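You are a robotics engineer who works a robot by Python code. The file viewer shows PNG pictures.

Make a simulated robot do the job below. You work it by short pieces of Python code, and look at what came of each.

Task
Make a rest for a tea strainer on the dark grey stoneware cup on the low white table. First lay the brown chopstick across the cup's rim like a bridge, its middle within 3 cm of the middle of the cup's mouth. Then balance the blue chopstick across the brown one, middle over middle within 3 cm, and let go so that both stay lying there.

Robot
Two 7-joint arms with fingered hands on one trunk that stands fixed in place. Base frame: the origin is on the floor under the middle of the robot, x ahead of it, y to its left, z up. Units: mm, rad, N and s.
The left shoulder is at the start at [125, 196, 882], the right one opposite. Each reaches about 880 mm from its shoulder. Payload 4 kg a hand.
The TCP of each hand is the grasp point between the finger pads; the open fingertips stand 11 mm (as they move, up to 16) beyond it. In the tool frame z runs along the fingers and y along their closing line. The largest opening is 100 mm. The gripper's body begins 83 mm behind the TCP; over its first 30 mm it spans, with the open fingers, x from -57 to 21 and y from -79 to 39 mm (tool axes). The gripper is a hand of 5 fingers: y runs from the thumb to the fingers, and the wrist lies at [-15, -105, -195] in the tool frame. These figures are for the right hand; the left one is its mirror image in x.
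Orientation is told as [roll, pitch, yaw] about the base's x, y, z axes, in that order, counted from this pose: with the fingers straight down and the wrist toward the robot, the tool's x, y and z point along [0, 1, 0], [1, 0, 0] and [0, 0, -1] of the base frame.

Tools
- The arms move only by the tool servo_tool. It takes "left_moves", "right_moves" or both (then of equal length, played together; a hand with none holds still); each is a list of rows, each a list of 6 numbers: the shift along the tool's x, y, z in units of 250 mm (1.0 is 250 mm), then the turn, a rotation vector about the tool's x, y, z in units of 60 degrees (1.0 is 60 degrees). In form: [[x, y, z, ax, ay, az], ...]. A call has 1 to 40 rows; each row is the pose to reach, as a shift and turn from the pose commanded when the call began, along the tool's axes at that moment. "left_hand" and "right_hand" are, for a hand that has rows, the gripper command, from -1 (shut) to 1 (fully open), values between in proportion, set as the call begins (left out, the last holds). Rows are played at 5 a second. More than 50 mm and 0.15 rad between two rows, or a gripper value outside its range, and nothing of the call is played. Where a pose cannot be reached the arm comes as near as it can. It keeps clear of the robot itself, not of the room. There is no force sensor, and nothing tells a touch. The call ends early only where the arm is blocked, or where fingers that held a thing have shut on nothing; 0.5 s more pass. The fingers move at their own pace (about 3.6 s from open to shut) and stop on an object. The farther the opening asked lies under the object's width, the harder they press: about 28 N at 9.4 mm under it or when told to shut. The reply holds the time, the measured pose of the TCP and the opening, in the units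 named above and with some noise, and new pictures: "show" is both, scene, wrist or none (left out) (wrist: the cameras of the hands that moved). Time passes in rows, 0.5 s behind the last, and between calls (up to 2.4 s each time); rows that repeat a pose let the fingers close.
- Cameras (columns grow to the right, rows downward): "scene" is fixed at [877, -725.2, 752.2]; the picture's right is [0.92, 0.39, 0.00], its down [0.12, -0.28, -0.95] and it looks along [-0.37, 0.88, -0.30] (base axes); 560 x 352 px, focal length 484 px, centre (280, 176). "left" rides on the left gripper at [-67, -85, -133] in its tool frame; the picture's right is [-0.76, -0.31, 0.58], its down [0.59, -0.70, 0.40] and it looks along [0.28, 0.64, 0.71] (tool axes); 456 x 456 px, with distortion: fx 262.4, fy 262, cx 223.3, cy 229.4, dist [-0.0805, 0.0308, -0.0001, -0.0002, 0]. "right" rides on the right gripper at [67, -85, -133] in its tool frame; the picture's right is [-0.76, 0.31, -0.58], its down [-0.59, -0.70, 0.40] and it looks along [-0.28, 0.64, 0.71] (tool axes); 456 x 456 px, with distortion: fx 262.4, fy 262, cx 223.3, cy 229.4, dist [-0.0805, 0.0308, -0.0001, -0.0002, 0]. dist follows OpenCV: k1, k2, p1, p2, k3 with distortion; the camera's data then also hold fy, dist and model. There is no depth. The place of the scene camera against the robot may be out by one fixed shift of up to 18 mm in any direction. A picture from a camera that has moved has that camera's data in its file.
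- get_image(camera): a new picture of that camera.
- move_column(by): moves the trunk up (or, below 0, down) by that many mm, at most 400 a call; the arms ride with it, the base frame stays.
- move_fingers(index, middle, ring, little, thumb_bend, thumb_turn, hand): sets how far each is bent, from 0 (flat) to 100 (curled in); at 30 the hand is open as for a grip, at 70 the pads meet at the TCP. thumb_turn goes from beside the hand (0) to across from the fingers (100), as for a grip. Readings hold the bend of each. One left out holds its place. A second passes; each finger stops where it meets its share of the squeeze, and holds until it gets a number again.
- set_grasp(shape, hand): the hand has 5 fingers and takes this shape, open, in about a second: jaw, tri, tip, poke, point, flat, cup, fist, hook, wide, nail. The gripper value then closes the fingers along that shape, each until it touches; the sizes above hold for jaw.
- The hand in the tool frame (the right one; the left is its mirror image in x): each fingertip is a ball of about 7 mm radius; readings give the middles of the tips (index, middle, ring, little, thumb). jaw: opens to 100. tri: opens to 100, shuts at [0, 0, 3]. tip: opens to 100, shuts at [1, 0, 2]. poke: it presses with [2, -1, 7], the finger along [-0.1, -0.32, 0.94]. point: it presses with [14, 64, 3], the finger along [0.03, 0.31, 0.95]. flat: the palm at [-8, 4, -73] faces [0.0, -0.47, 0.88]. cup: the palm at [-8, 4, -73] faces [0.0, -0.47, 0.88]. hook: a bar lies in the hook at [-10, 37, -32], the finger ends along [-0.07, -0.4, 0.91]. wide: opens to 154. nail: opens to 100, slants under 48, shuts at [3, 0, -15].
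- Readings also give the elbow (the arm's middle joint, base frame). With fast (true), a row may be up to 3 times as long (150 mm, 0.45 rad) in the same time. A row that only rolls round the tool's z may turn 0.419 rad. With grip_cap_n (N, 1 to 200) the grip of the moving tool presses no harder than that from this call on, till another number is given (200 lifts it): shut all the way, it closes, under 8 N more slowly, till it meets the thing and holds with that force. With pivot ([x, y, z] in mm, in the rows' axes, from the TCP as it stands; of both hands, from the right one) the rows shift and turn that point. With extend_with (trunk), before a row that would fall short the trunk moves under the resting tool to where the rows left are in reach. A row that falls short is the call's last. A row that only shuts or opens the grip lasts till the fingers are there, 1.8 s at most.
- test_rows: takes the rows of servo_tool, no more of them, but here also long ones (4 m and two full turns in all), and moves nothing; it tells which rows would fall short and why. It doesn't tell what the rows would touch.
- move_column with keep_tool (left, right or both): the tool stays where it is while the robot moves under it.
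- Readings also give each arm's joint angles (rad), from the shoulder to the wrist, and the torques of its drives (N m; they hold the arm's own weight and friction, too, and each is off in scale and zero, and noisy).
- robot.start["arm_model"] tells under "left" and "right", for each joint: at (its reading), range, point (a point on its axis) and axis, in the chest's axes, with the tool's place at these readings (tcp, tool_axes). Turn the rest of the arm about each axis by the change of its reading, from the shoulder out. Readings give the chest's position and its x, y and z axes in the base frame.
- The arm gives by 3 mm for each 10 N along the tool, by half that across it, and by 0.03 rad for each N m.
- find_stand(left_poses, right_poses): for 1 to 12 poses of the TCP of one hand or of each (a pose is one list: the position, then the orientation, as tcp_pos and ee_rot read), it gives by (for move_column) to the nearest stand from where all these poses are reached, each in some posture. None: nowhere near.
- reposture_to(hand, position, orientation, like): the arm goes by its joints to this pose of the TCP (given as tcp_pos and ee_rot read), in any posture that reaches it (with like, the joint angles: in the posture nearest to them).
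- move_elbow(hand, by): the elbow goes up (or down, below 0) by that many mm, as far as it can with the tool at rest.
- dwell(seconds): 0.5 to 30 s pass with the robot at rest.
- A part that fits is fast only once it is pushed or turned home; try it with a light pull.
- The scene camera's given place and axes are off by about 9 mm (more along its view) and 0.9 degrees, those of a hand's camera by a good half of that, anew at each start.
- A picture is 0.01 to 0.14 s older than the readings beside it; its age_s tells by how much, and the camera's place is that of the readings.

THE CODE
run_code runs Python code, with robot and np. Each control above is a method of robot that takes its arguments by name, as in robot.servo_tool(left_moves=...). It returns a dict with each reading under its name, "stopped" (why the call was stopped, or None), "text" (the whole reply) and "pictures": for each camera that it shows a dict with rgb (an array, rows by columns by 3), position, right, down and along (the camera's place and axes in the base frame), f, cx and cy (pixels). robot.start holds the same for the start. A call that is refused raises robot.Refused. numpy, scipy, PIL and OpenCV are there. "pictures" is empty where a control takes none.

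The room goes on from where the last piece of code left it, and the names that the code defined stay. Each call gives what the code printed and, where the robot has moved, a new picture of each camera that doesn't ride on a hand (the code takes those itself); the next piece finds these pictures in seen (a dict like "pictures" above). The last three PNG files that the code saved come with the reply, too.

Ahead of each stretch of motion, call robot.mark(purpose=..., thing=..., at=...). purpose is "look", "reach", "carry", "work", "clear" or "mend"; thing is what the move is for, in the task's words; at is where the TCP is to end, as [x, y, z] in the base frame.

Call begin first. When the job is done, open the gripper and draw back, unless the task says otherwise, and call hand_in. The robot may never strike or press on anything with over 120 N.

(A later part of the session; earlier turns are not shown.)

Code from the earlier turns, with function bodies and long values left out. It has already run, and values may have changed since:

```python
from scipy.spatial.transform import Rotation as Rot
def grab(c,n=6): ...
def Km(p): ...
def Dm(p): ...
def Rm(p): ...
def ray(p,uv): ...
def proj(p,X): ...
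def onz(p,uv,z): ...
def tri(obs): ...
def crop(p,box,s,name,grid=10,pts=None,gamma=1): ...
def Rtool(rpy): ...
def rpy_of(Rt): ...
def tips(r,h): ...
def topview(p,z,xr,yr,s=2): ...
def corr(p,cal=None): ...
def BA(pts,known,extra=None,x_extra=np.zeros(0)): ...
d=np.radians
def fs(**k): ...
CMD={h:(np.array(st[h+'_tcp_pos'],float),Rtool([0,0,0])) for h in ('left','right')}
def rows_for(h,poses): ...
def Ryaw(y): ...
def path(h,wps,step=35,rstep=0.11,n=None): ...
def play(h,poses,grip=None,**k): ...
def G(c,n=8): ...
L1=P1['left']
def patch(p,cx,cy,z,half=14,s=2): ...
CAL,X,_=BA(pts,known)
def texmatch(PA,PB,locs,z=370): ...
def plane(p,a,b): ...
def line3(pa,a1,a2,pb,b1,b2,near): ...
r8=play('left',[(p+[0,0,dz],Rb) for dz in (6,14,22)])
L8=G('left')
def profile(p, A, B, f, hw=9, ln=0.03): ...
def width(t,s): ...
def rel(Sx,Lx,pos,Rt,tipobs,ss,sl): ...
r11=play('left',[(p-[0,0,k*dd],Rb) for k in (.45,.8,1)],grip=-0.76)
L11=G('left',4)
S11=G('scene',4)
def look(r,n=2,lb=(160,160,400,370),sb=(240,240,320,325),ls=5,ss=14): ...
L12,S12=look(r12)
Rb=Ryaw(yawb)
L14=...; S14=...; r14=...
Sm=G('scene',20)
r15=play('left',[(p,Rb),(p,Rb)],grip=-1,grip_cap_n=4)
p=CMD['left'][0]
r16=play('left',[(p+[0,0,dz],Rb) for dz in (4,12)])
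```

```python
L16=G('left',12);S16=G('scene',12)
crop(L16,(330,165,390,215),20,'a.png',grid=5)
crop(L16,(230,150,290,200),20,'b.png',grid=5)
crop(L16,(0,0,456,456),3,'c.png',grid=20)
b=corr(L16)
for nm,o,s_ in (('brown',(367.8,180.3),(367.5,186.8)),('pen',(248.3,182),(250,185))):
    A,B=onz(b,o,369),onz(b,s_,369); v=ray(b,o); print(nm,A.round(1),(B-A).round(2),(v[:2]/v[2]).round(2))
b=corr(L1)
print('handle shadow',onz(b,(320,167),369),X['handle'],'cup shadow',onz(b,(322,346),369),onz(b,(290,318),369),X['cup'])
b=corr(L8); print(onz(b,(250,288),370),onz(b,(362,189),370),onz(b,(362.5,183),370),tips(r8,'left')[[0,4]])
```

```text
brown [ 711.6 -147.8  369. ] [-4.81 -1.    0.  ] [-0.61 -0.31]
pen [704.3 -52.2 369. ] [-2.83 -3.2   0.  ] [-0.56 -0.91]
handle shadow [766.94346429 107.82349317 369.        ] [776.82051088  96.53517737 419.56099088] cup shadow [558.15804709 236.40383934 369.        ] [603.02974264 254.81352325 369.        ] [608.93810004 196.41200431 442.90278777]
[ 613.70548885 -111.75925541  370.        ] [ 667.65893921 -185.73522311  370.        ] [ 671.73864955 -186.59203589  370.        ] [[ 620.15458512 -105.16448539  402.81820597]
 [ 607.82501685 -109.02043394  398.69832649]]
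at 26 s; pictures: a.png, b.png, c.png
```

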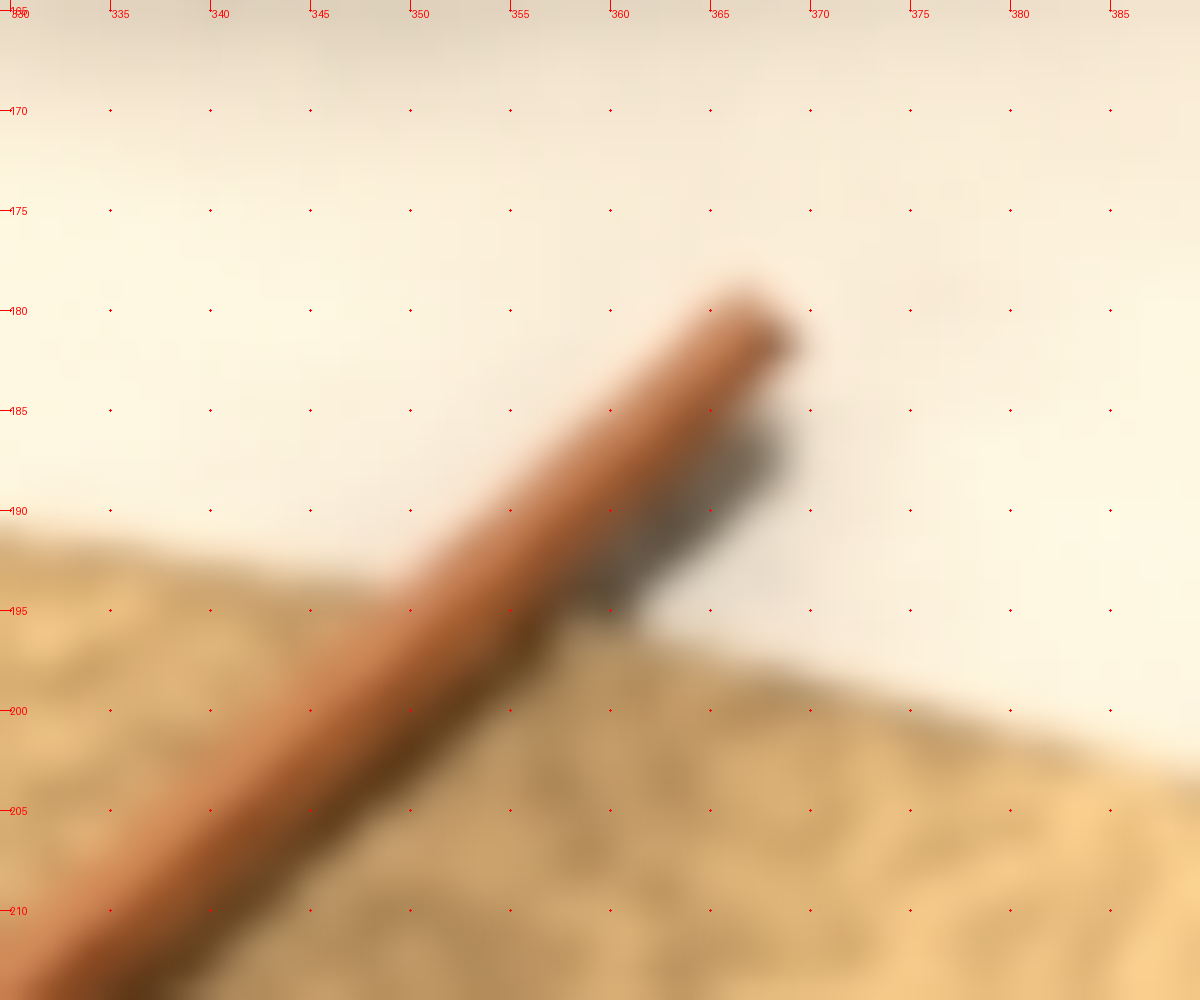

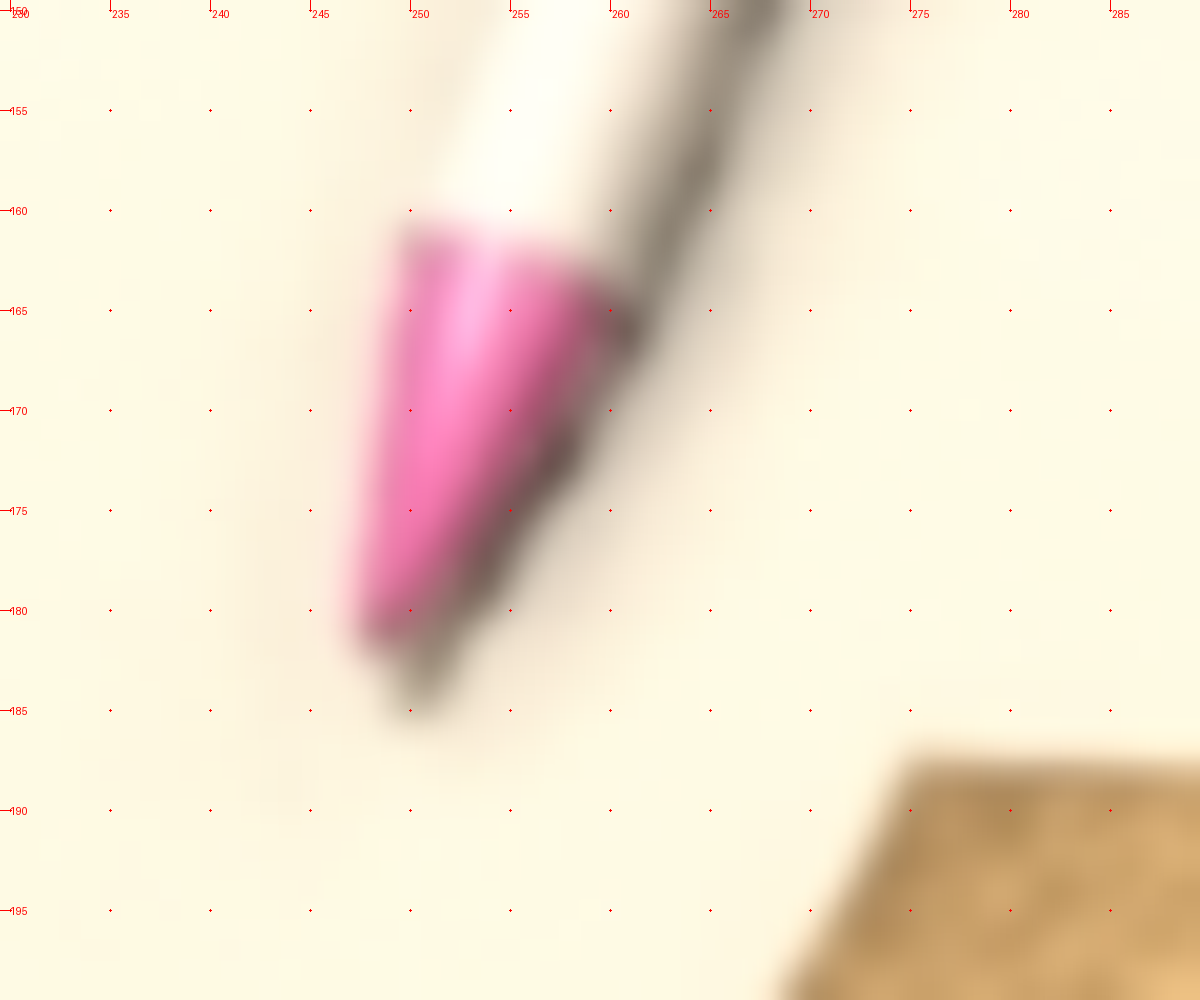

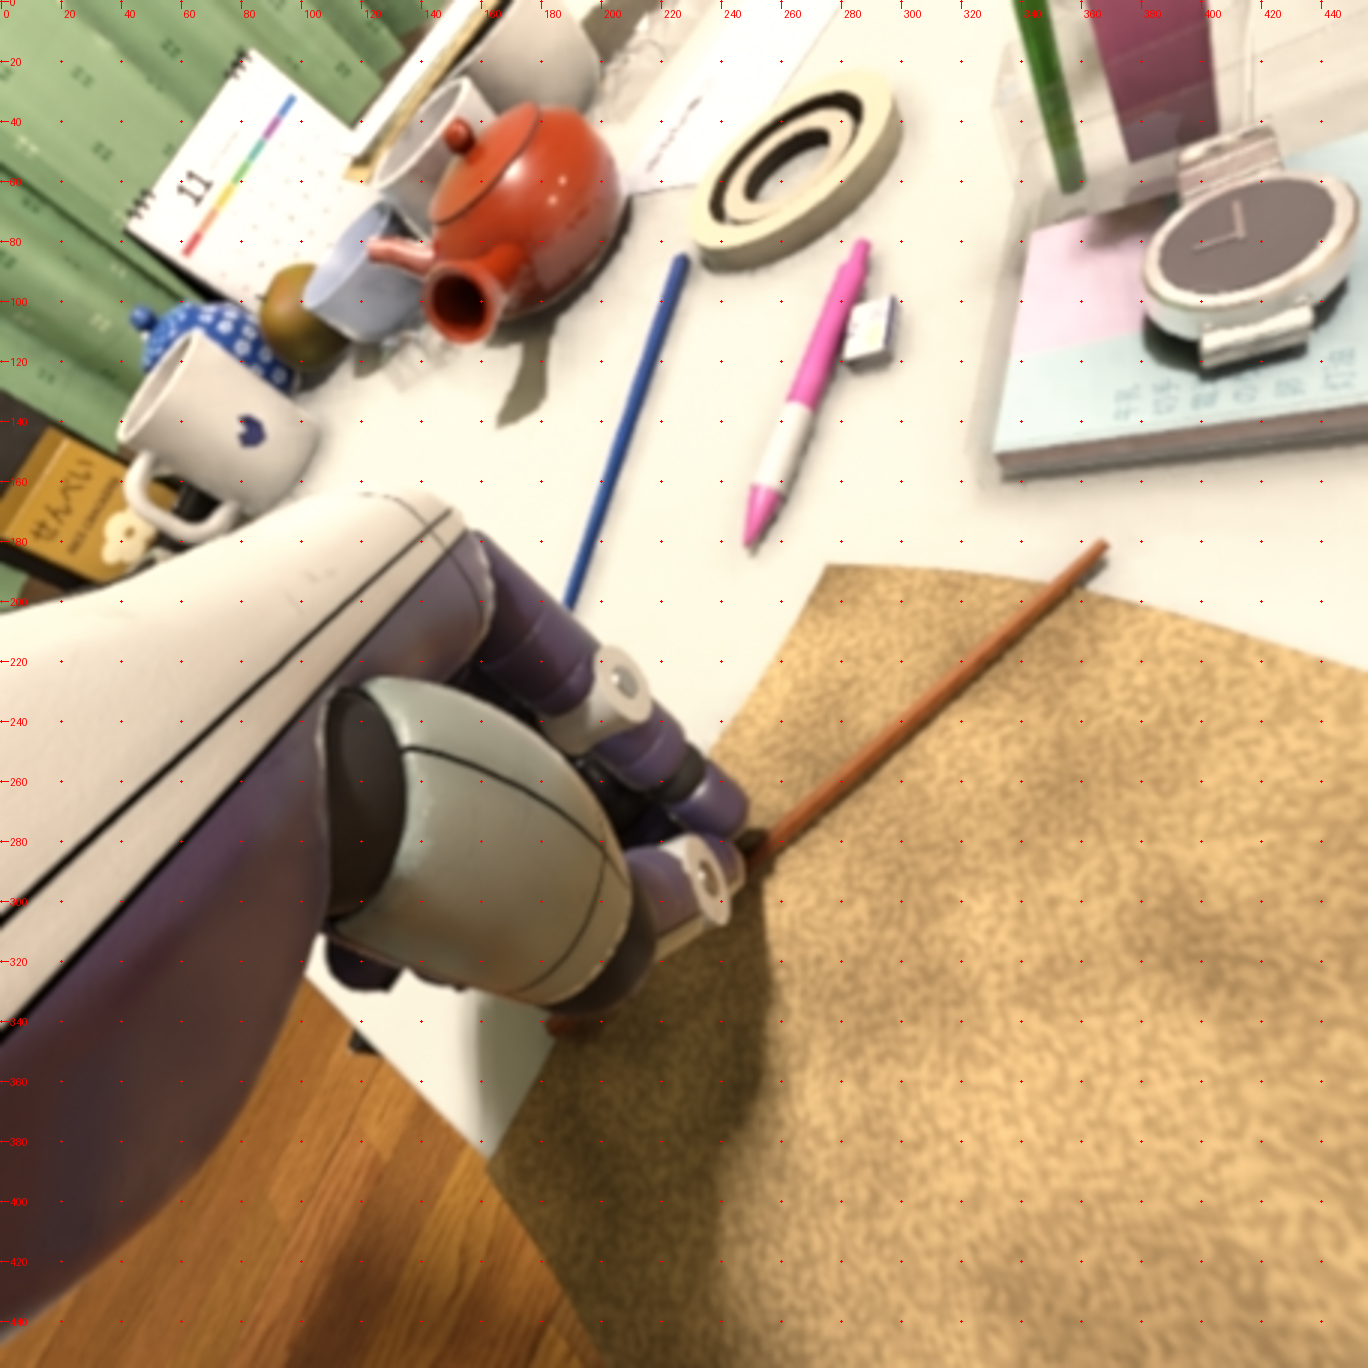

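```python
a,b=corr(S16),corr(L16)
tipB=onz(b,(367.8,180.3),374.2); endB=onz(b,(184,342.5),374.8); print(tipB,endB,np.linalg.norm(tipB-endB),onz(a,(258,263.8),374.8),onz(a,(326,309),374.2))
print('cloth edge',[onz(b,uv,370).round(1) for uv in ((275,188),(237,249),(184,347),(162,386))])
u_=(endB-tipB); u_/=np.linalg.norm(u_)
yawb=np.degrees(np.arctan2(u_[1],u_[0]))-90; Rb=Ryaw(yawb); gb=tipB+(167-28)*u_; print(yawb,gb)
ps=path('left',[([gb[0],gb[1],396],Rb)],n=3)+[(np.array([gb[0],gb[1],z]),Rb) for z in (389,385)]
t=robot.test_rows(left_moves=rows_for('left',ps)); print(t['text'])
if 'every row' in t['text'] and 54<yawb<64:
    robot.mark(purpose="mend",thing="brown chopstick",at=[float(gb[0]),float(gb[1]),385.0])
    r17=play('left',ps,grip=-0.72,grip_cap_n=200)
    L17,S17=look(r17,n=6,lb=(140,140,420,380),sb=(235,225,335,325),ss=12)
```

```text
[ 708.43428641 -149.37763069  374.2       ] [564.31285409 -61.6237936  374.8       ] 168.7367274121582 [563.38658259 -61.44505158 374.8       ] [ 708.36182119 -149.76455998  374.2       ]
cloth edge [array([699.9, -81.9, 370. ]), array([644.2, -69.9, 370. ]), array([560. , -59.2, 370. ]), array([526.7, -54.3, 370. ])]
58.663258836588 [589.711591   -77.08878438 374.6942611 ]
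every row is in reach
left fingertips at the last pose, as now bent (base frame): [[599.0, -78.0, 384.0], [584.0, -70.0, 381.0], [560.0, -81.0, 435.0], [553.0, -75.0, 443.0], [587.0, -81.0, 382.0]]
t 27.9 stopped None pos [588.8, -78.4, 385.2] rot [0.005, 0.002, 1.021] gap 14.4 
 tips [[-9.2, 14.6, 4.1], [9.0, 13.9, 3.3], [23.7, -15.3, -40.4], [33.6, -15.7, -48.9], [-0.3, -14.7, 3.4]] bend [64.0, 65.0, 94.0, 96.0, 64.0, 100.0] 
 q [1.445, -0.072, -1.562, 1.265, 0.557, -1.922, 2.335] tau [11.92, -5.04, 3.41, 2.76, -0.67, -0.29, -0.01] elbow [434.7, 141.6, 633.6] chest [129.9, -0.3, 828.7]
at 28 s; pictures: scene, a.png, b.png
```

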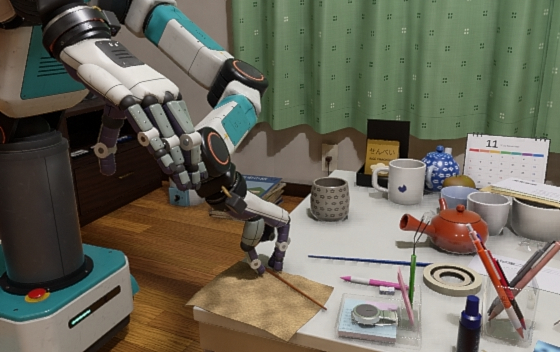

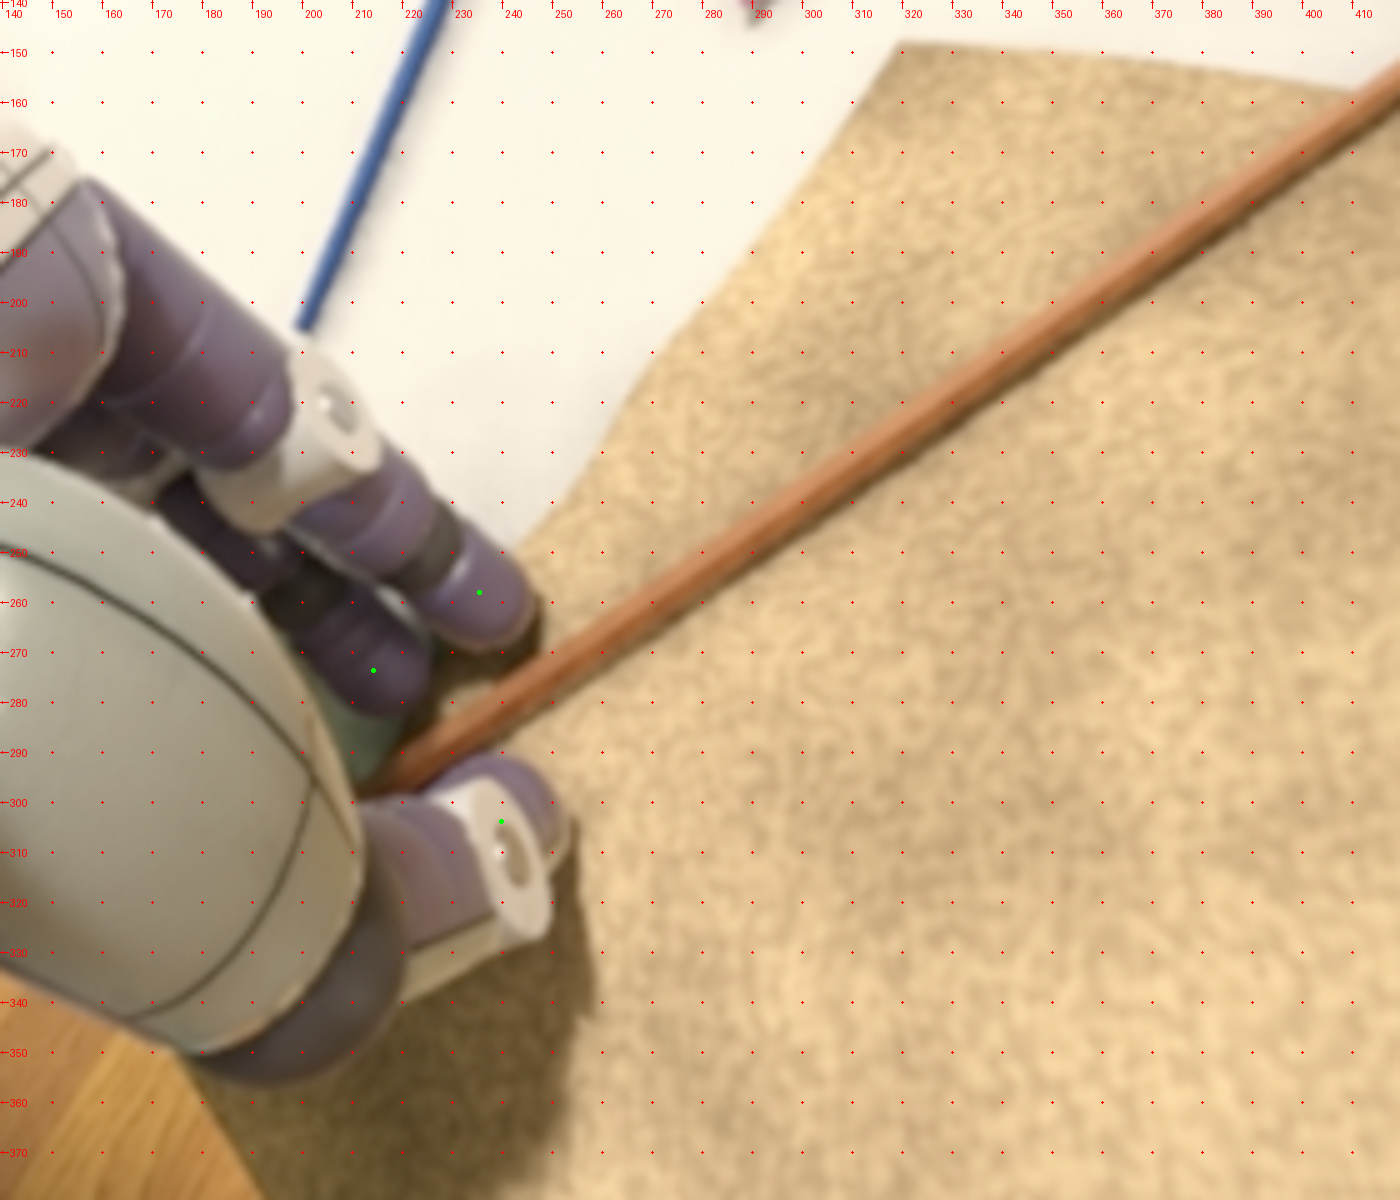

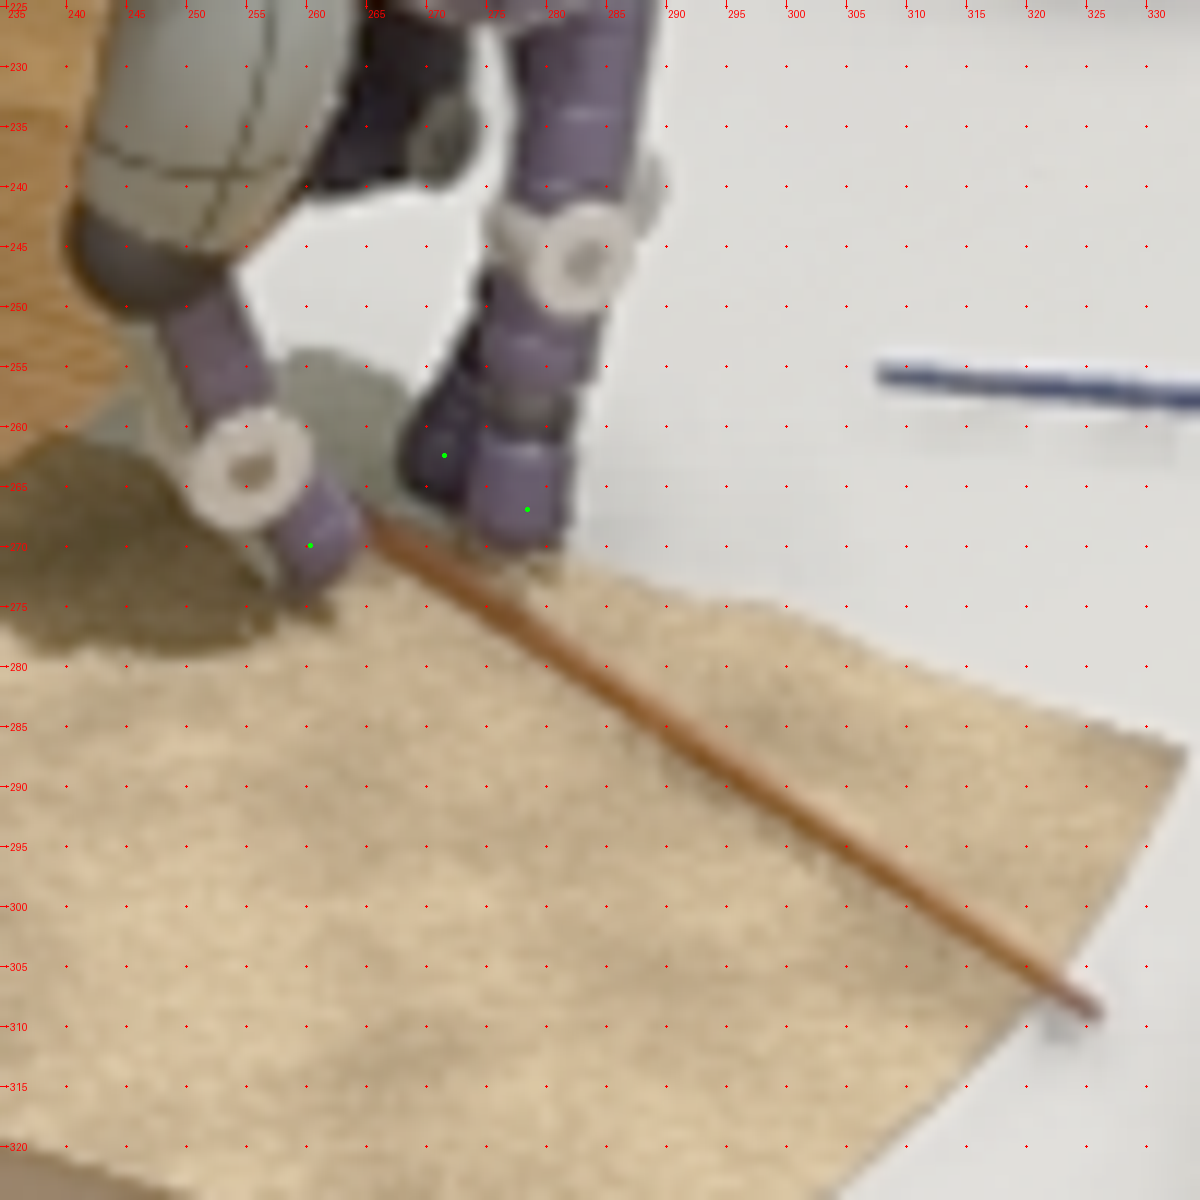

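```python
piv=CMD['left'][0]-100*CMD['left'][1][:,0]; p_arc=CMD['left'][0].copy(); yaw_arc=yawb
def arc(deg,z): 
    p=piv+Rot.from_euler('z',-d(deg)).apply(p_arc-piv); p[2]=z; return p,Ryaw(yaw_arc-deg)
robot.mark(purpose="mend",thing="brown chopstick",at=[float(v) for v in arc(28,381)[0]])
r18=play('left',[arc(k,385) for k in (2,4.5,7.5,10.5,13.5,16)])
L18,S18=look(r18,n=4,lb=(140,140,420,380),sb=(235,225,335,325),ss=12)
```

```text
t 29.5 stopped None pos [606.7, -54.9, 384.5] rot [0.004, 0.005, 0.743] gap 14.4 
 tips [[-9.2, 14.6, 4.1], [9.0, 13.9, 3.3], [23.7, -15.3, -40.4], [33.6, -15.7, -48.9], [-0.3, -14.7, 3.4]] bend [64.0, 65.0, 94.0, 96.0, 64.0, 100.0] 
 q [1.487, 0.063, -1.621, 1.421, 0.517, -1.778, 2.136] tau [12.47, -4.17, 3.71, 2.34, -0.87, -0.22, -0.06] elbow [443.9, 189.4, 641.0] chest [129.9, -0.3, 828.7]
at 29 s; pictures: scene, a.png, b.png
```

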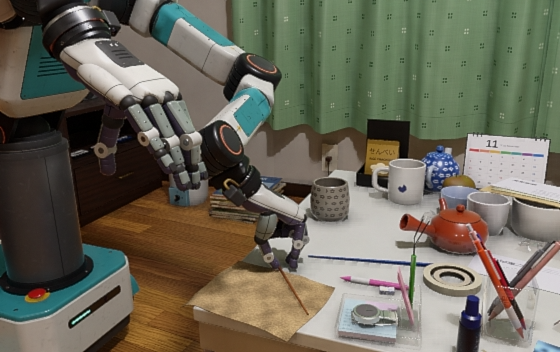

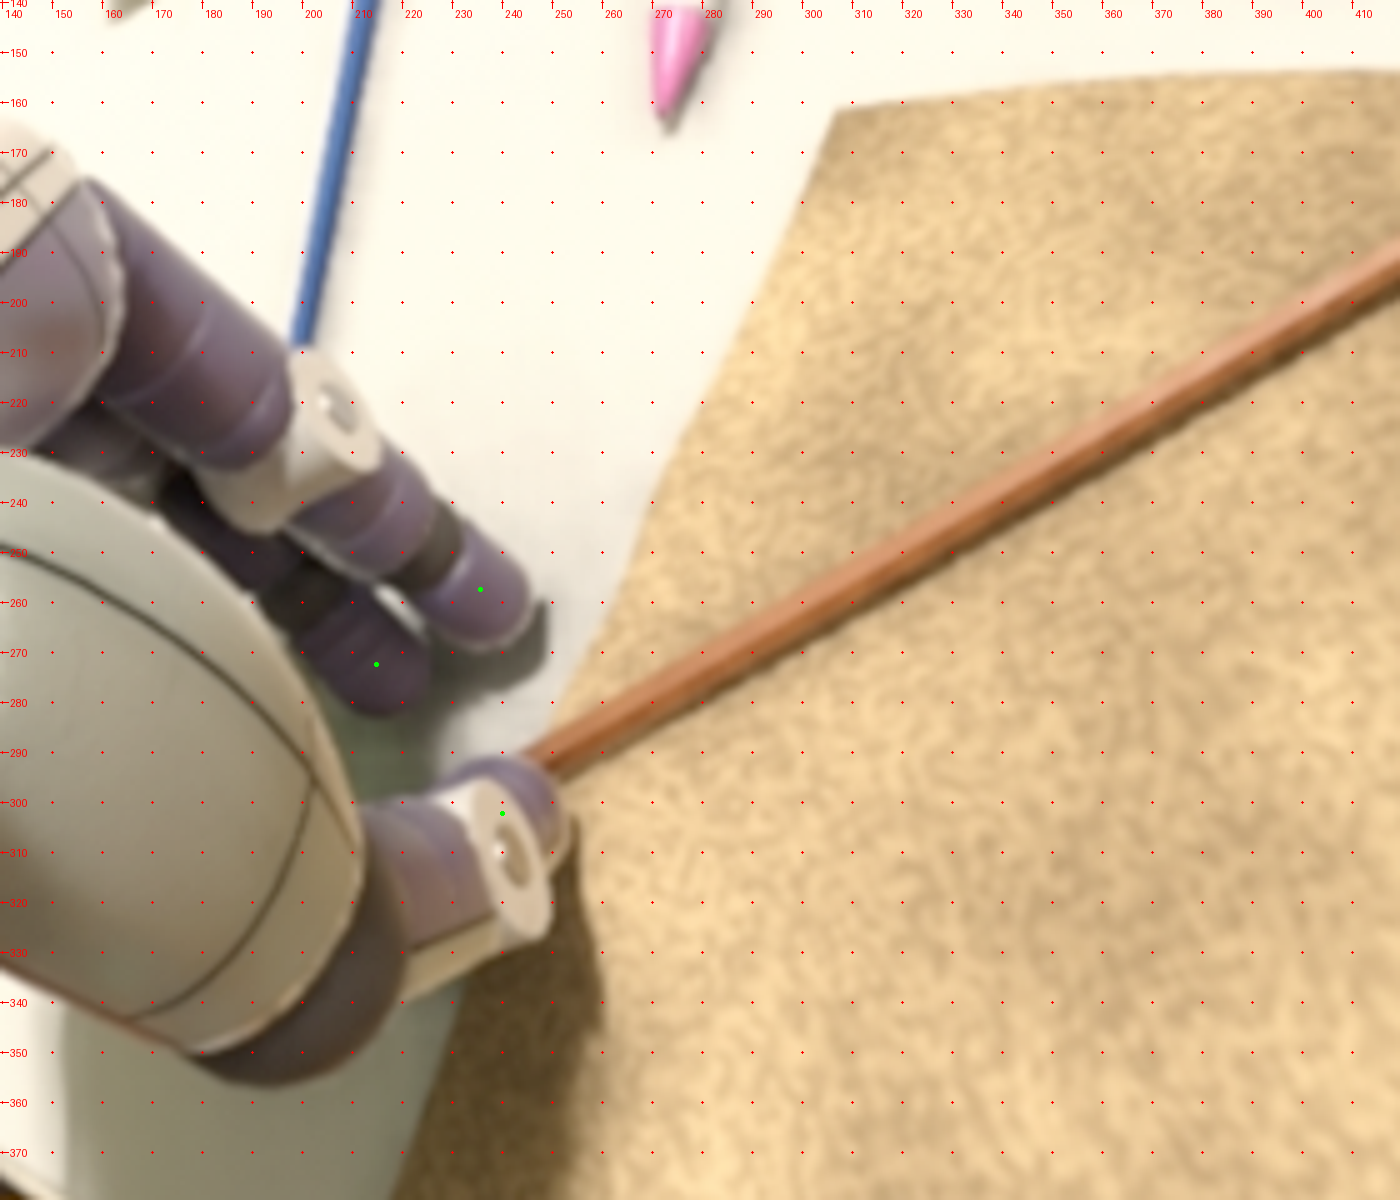

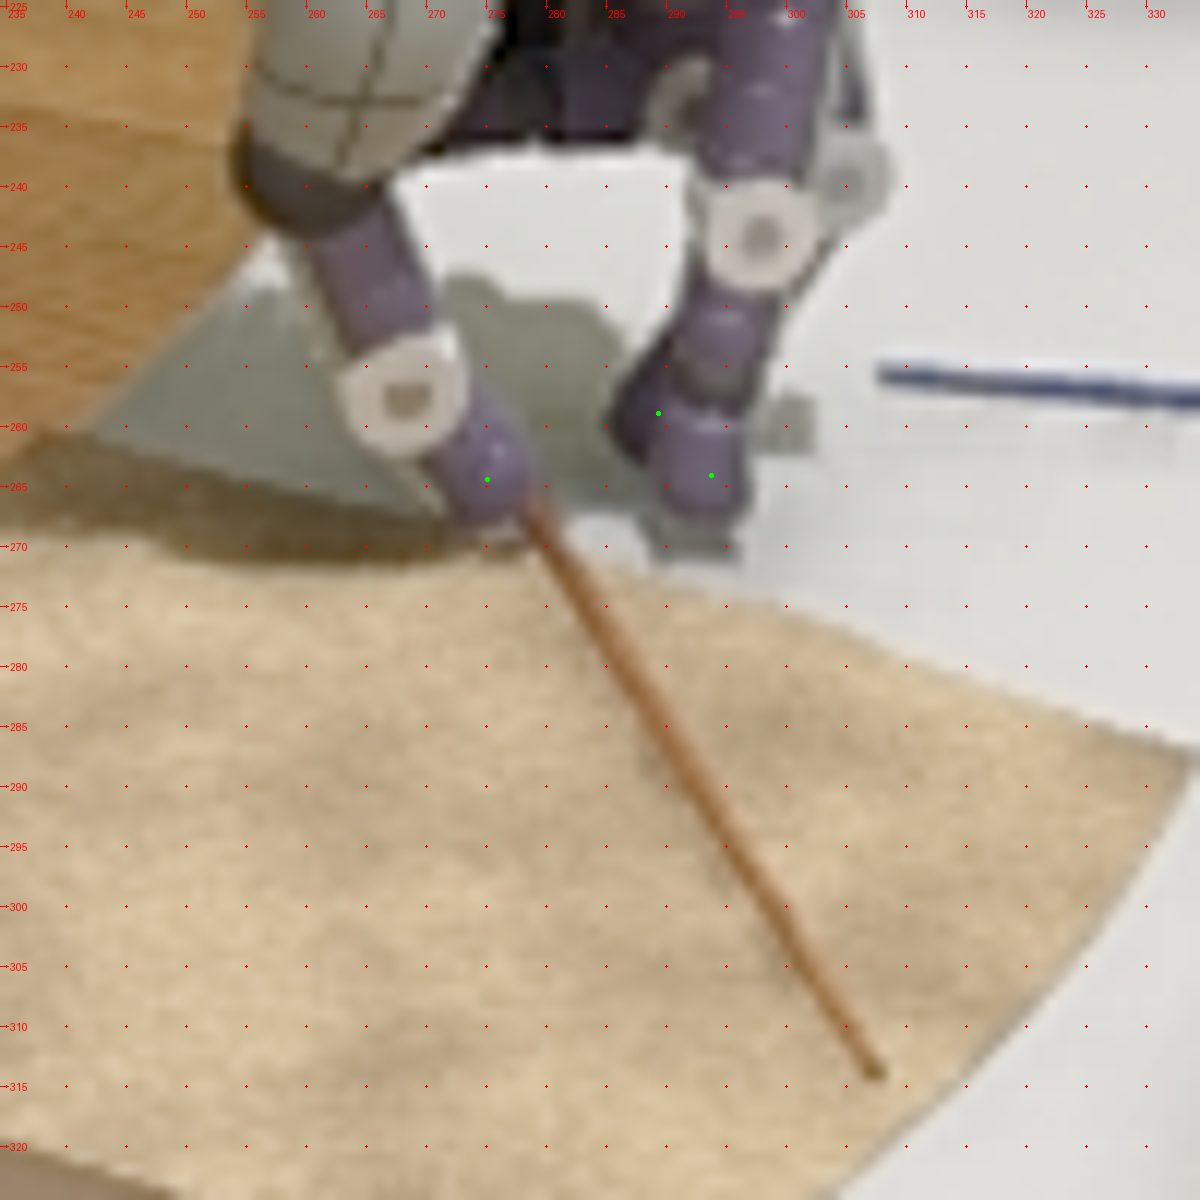

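```python
TH=np.array([0,-14.7,0]); th0=CMD['left'][0]+CMD['left'][1]@TH; y0=yaw_arc-16
ps=[]
for k,z in ((.2,385),(.42,384.7),(.64,383.8),(.85,382.8),(1,382.3)):
    Rt=Ryaw(y0+(24-y0)*k); q=th0+20*k*np.array([np.cos(d(55)),np.sin(d(55)),0])-Rt@TH; q[2]=z; ps.append((q,Rt))
robot.mark(purpose="mend",thing="brown chopstick",at=[float(v) for v in ps[-1][0]])
r19=play('left',ps)
L19,S19=look(r19,n=6,lb=(160,140,456,380),sb=(235,225,335,325),ss=12)
```

```text
t 30.9 stopped None pos [619.2, -42.4, 382.4] rot [0.001, 0.003, 0.42] gap 14.4 
 tips [[-9.2, 14.6, 4.1], [9.0, 13.9, 3.3], [23.7, -15.3, -40.4], [33.6, -15.7, -48.9], [-0.3, -14.7, 3.4]] bend [64.0, 65.0, 94.0, 96.0, 64.0, 100.0] 
 q [1.545, 0.18, -1.7, 1.539, 0.483, -1.569, 1.927] tau [12.13, -2.01, 4.03, 2.23, -0.98, -0.06, -0.06] elbow [449.0, 228.2, 660.4] chest [130.0, -0.3, 828.6]
at 31 s; pictures: scene, a.png, b.png
```

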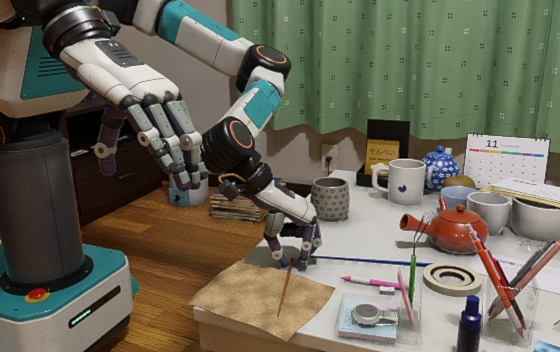

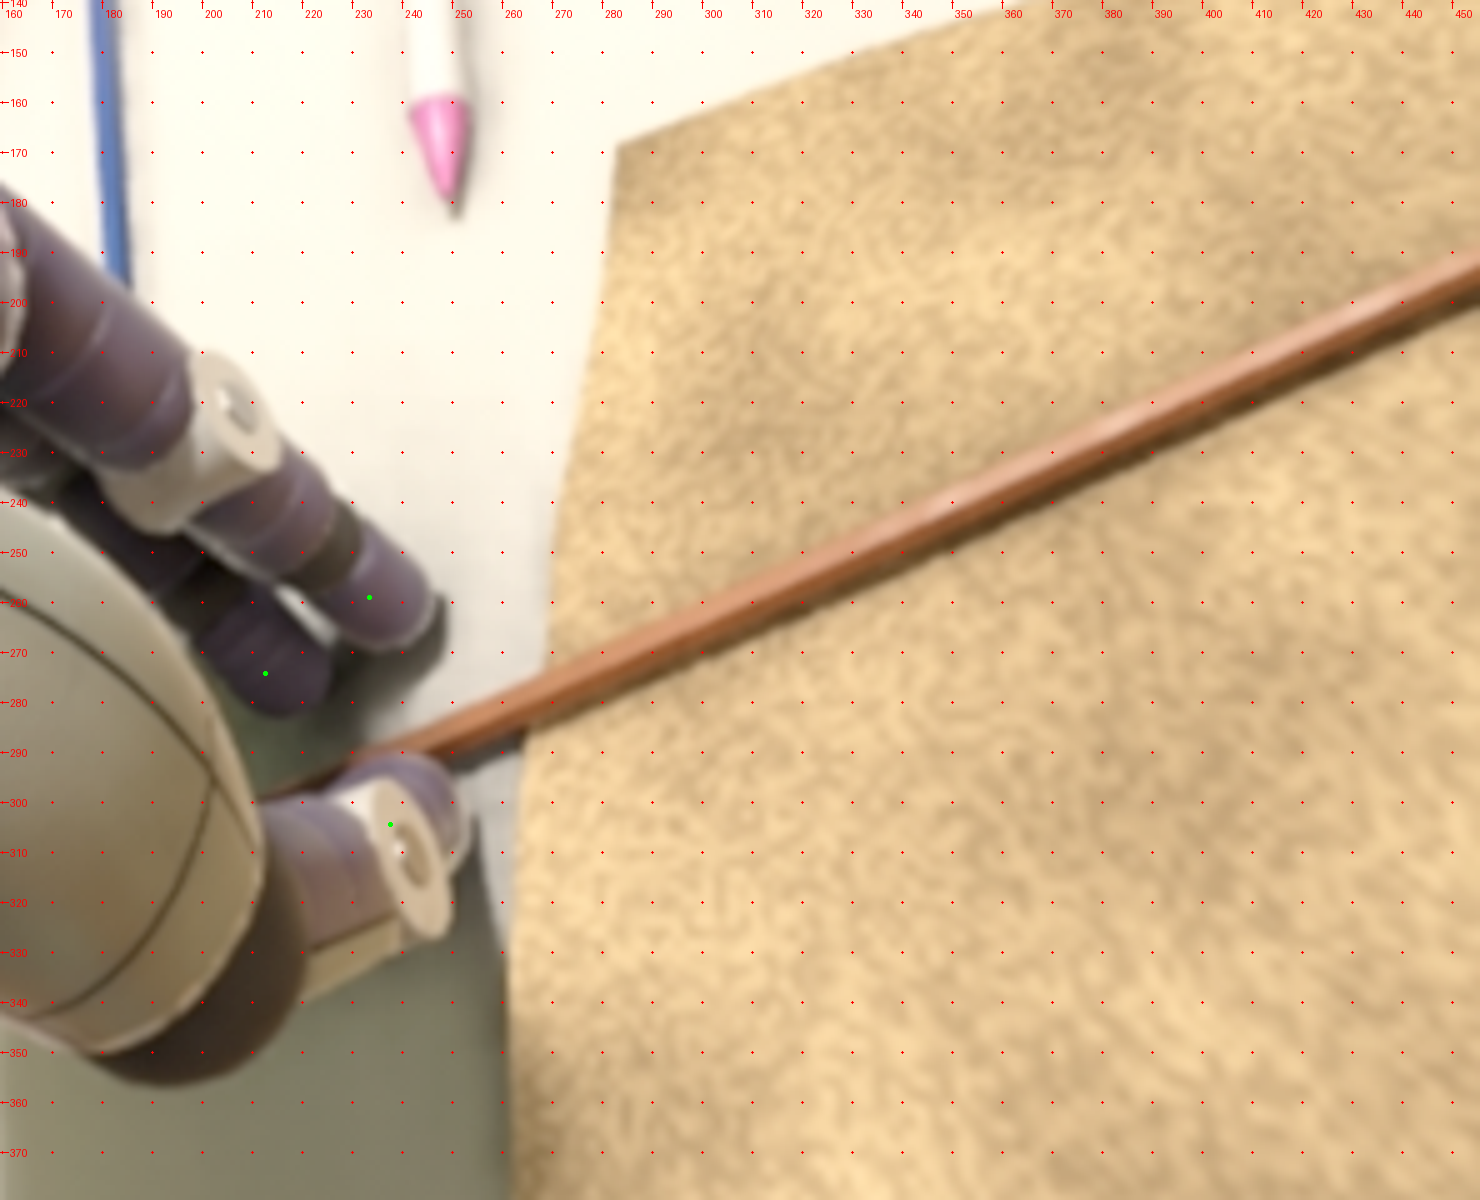

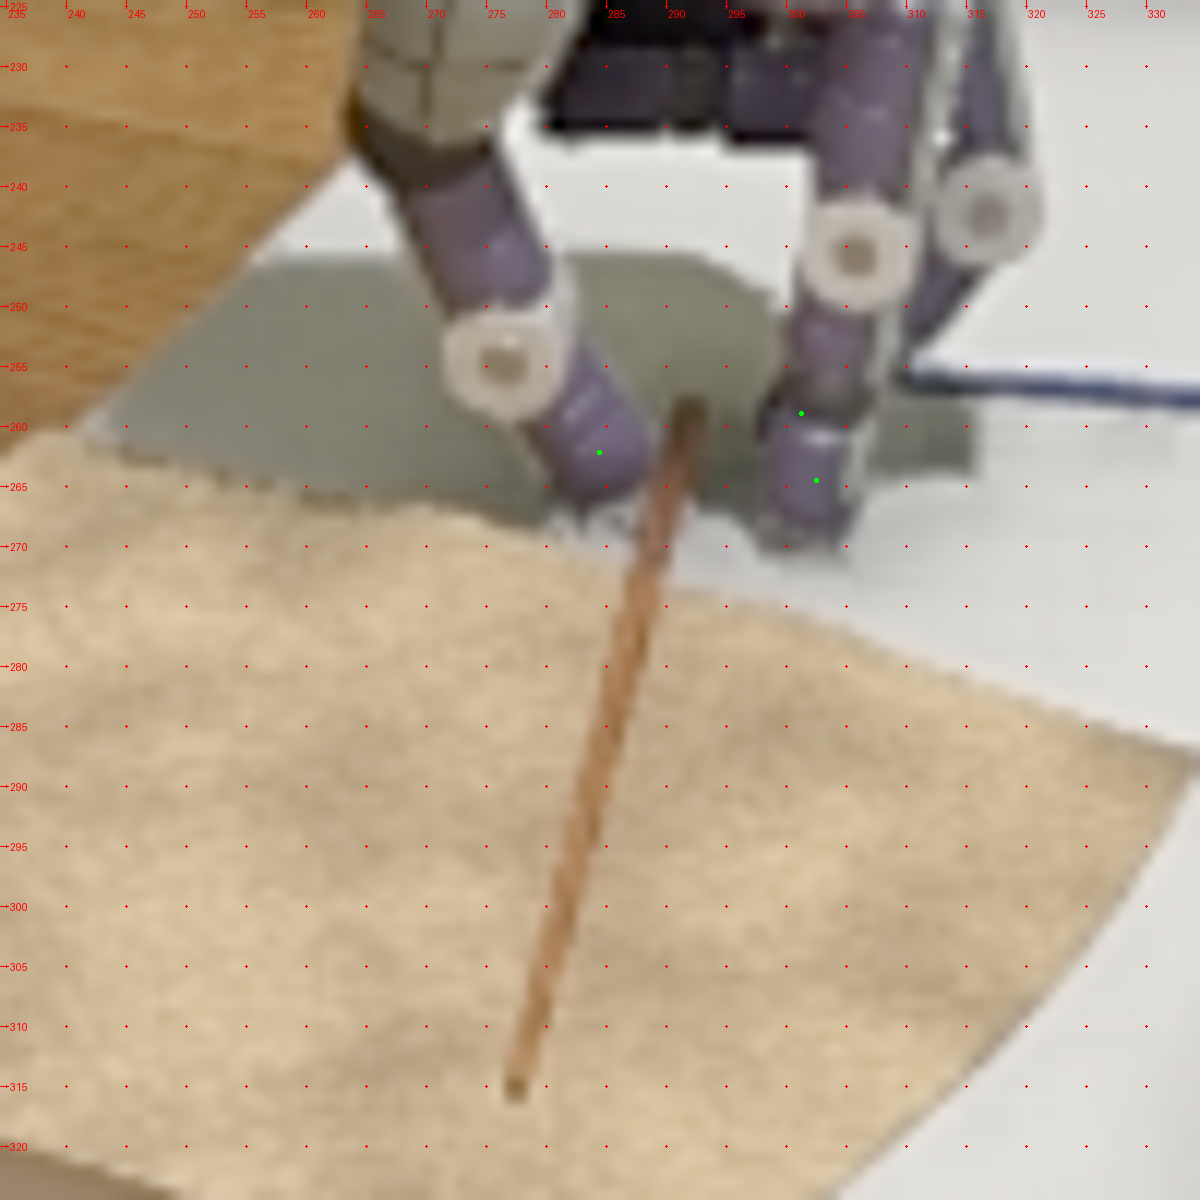

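```python
a,b=corr(S19),corr(L19)
A_,B_=onz(b,(255,284),374.6),onz(b,(450,196),374.2); print(A_,B_,onz(a,(291.8,258.5),374.8),onz(a,(277.4,315.2),374.2))
u_=A_-B_; u_/=np.linalg.norm(u_); yawb=np.degrees(np.arctan2(u_[1],u_[0]))-90
gb=A_+u_*((CMD['left'][0]-A_)@u_-1.0); print(yawb,gb,CMD['left'][1].T@(gb-CMD['left'][0]))
Rb=Ryaw(yawb)@Rot.from_rotvec([0,d(3),0]).as_matrix()
if 12<yawb<20:
    robot.mark(purpose="mend",thing="brown chopstick",at=[float(gb[0]),float(gb[1]),381.0])
    r20=play('left',[(np.array([gb[0],gb[1],382.3])*.6+.4*CMD['left'][0],Ryaw(.6*yawb+.4*24)@Rot.from_rotvec([0,d(1.8),0]).as_matrix()),(np.array([gb[0],gb[1],382]),Rb),(np.array([gb[0],gb[1],380.8]),Rb)])
    L20,S20=look(r20,n=6,lb=(160,140,456,380),sb=(235,225,335,325),ss=12)
```

```text
[618.12150853 -58.48153417 374.6       ] [ 644.10701407 -164.6612104   374.2       ] [609.65787413 -24.47367395 374.8       ] [ 650.33440229 -187.35866845  374.2       ]
13.751783995904603 [615.00279449 -45.73812046 374.64800698] [ 0.26604183 -6.93487579  7.65199302]
t 31.8 stopped None pos [615.6, -47.5, 381.5] rot [0.052, 0.005, 0.236] gap 14.5 
 tips [[-9.2, 14.6, 4.1], [9.0, 13.9, 3.3], [23.7, -15.3, -40.4], [33.6, -15.7, -48.9], [0.0, -13.0, 2.1]] bend [64.0, 65.0, 94.0, 96.0, 64.0, 100.0] 
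 q [1.583, 0.197, -1.758, 1.583, 0.492, -1.497, 1.806] tau [11.45, -1.2, 3.66, 1.98, -0.38, -0.1, 0.03] elbow [458.7, 234.9, 667.1] chest [131.0, 1.0, 828.7]
at 32 s; pictures: scene, a.png, b.png
```

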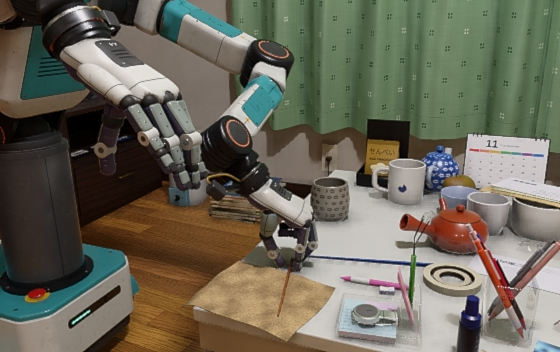

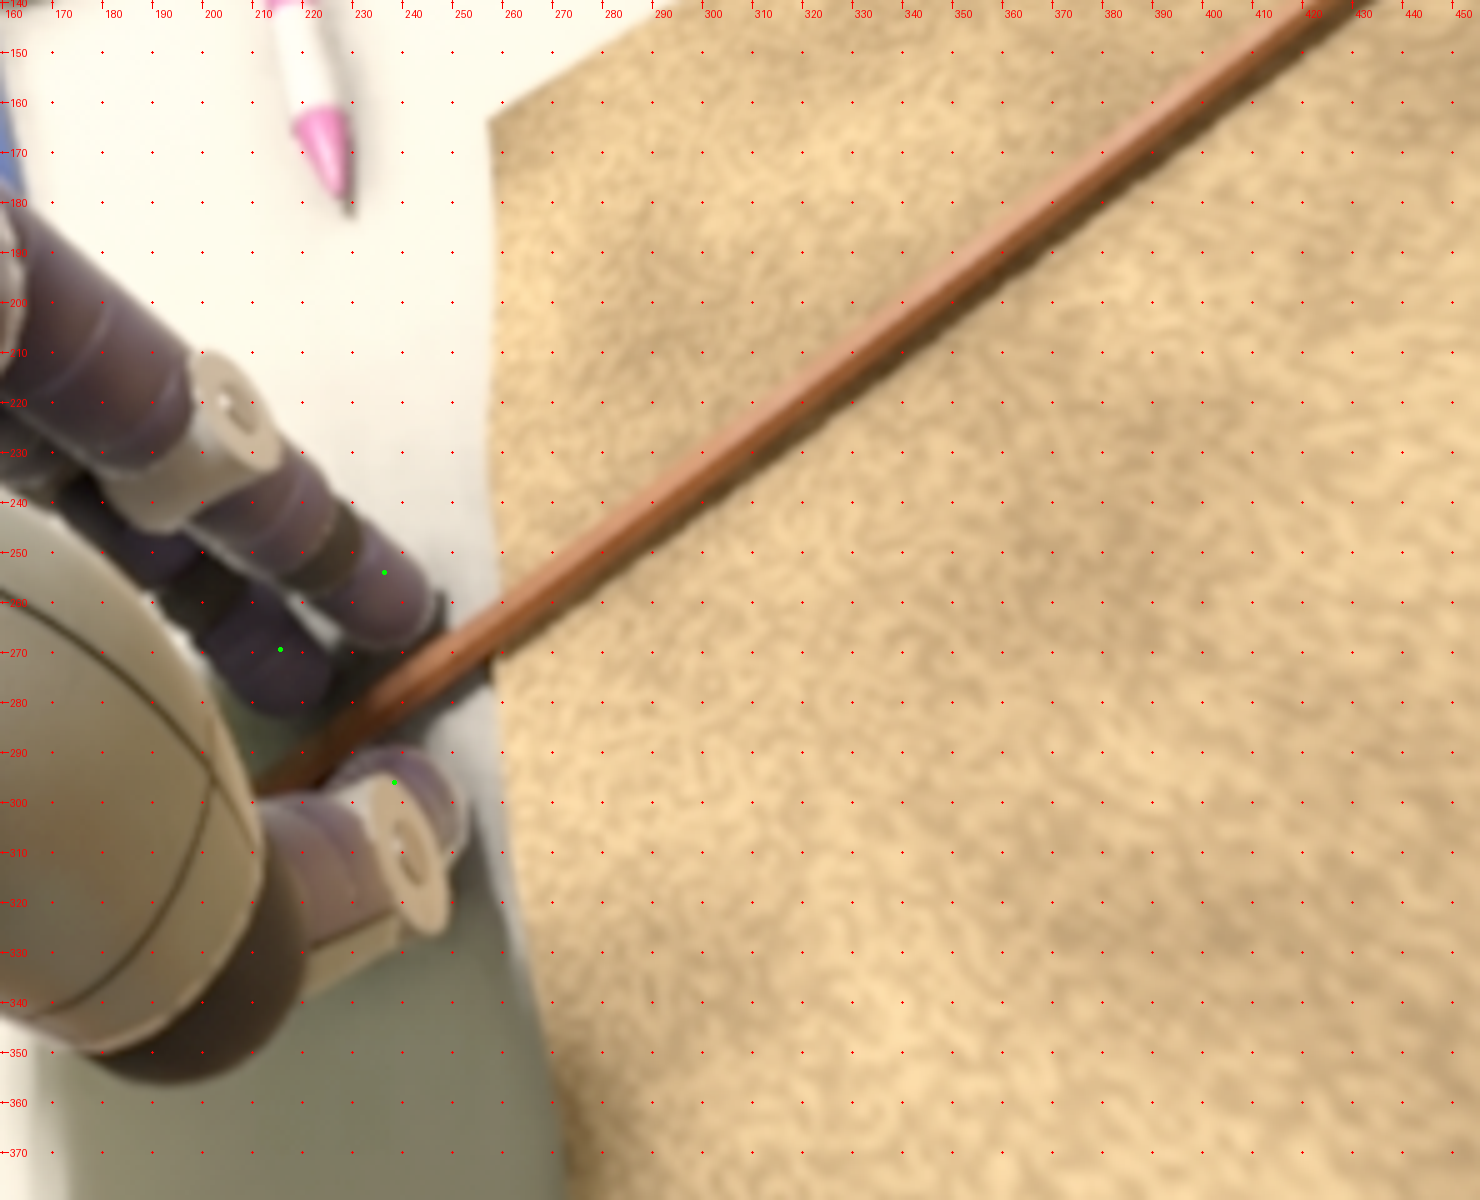

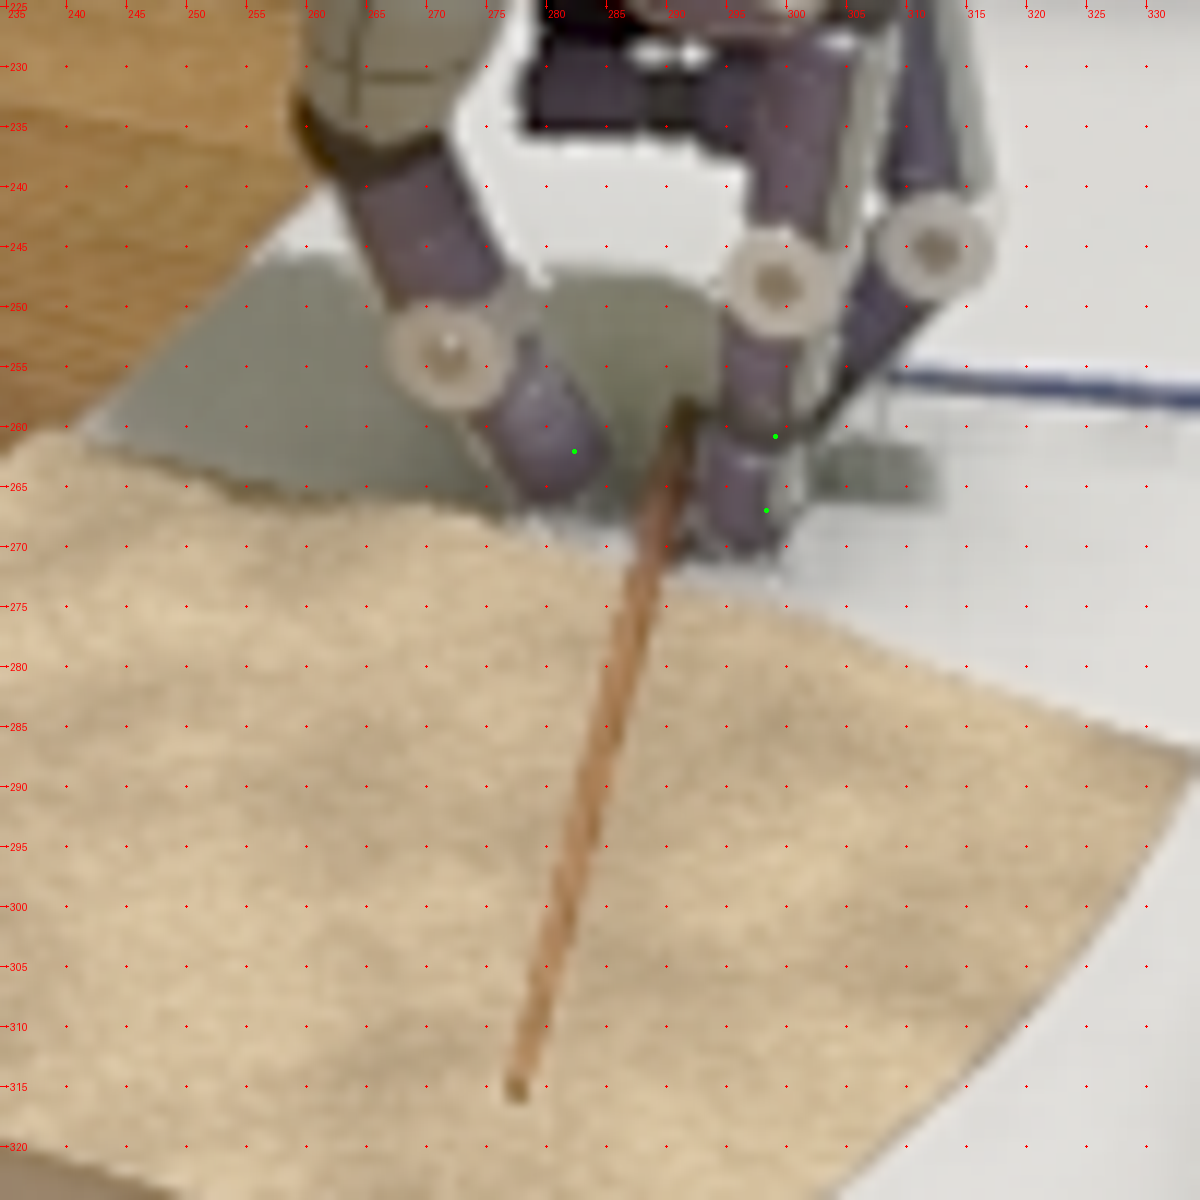

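```python
p=CMD['left'][0]
robot.mark(purpose="reach",thing="brown chopstick",at=[float(v) for v in p])
r21=play('left',[(p,Rb)],grip=-1,grip_cap_n=5)
L21,S21=look(r21,n=2,lb=(160,140,456,380),sb=(235,225,335,325),ss=12)
```

```text
t 33.5 stopped None pos [614.0, -46.6, 382.5] rot [0.049, 0.002, 0.239] gap 0.1 
 tips [[-8.0, 6.0, 0.8], [10.0, 3.1, 3.9], [22.9, -16.6, -44.9], [31.1, -16.7, -52.3], [-0.2, -5.0, 1.9]] bend [71.0, 71.0, 96.0, 99.0, 70.0, 100.0] 
 q [1.585, 0.199, -1.758, 1.585, 0.494, -1.499, 1.806] tau [11.05, -2.16, 3.21, 1.49, -0.43, 0.02, 0.04] elbow [456.7, 235.9, 668.3] chest [130.9, 1.0, 828.7]
at 34 s; pictures: scene, a.png, b.png
```

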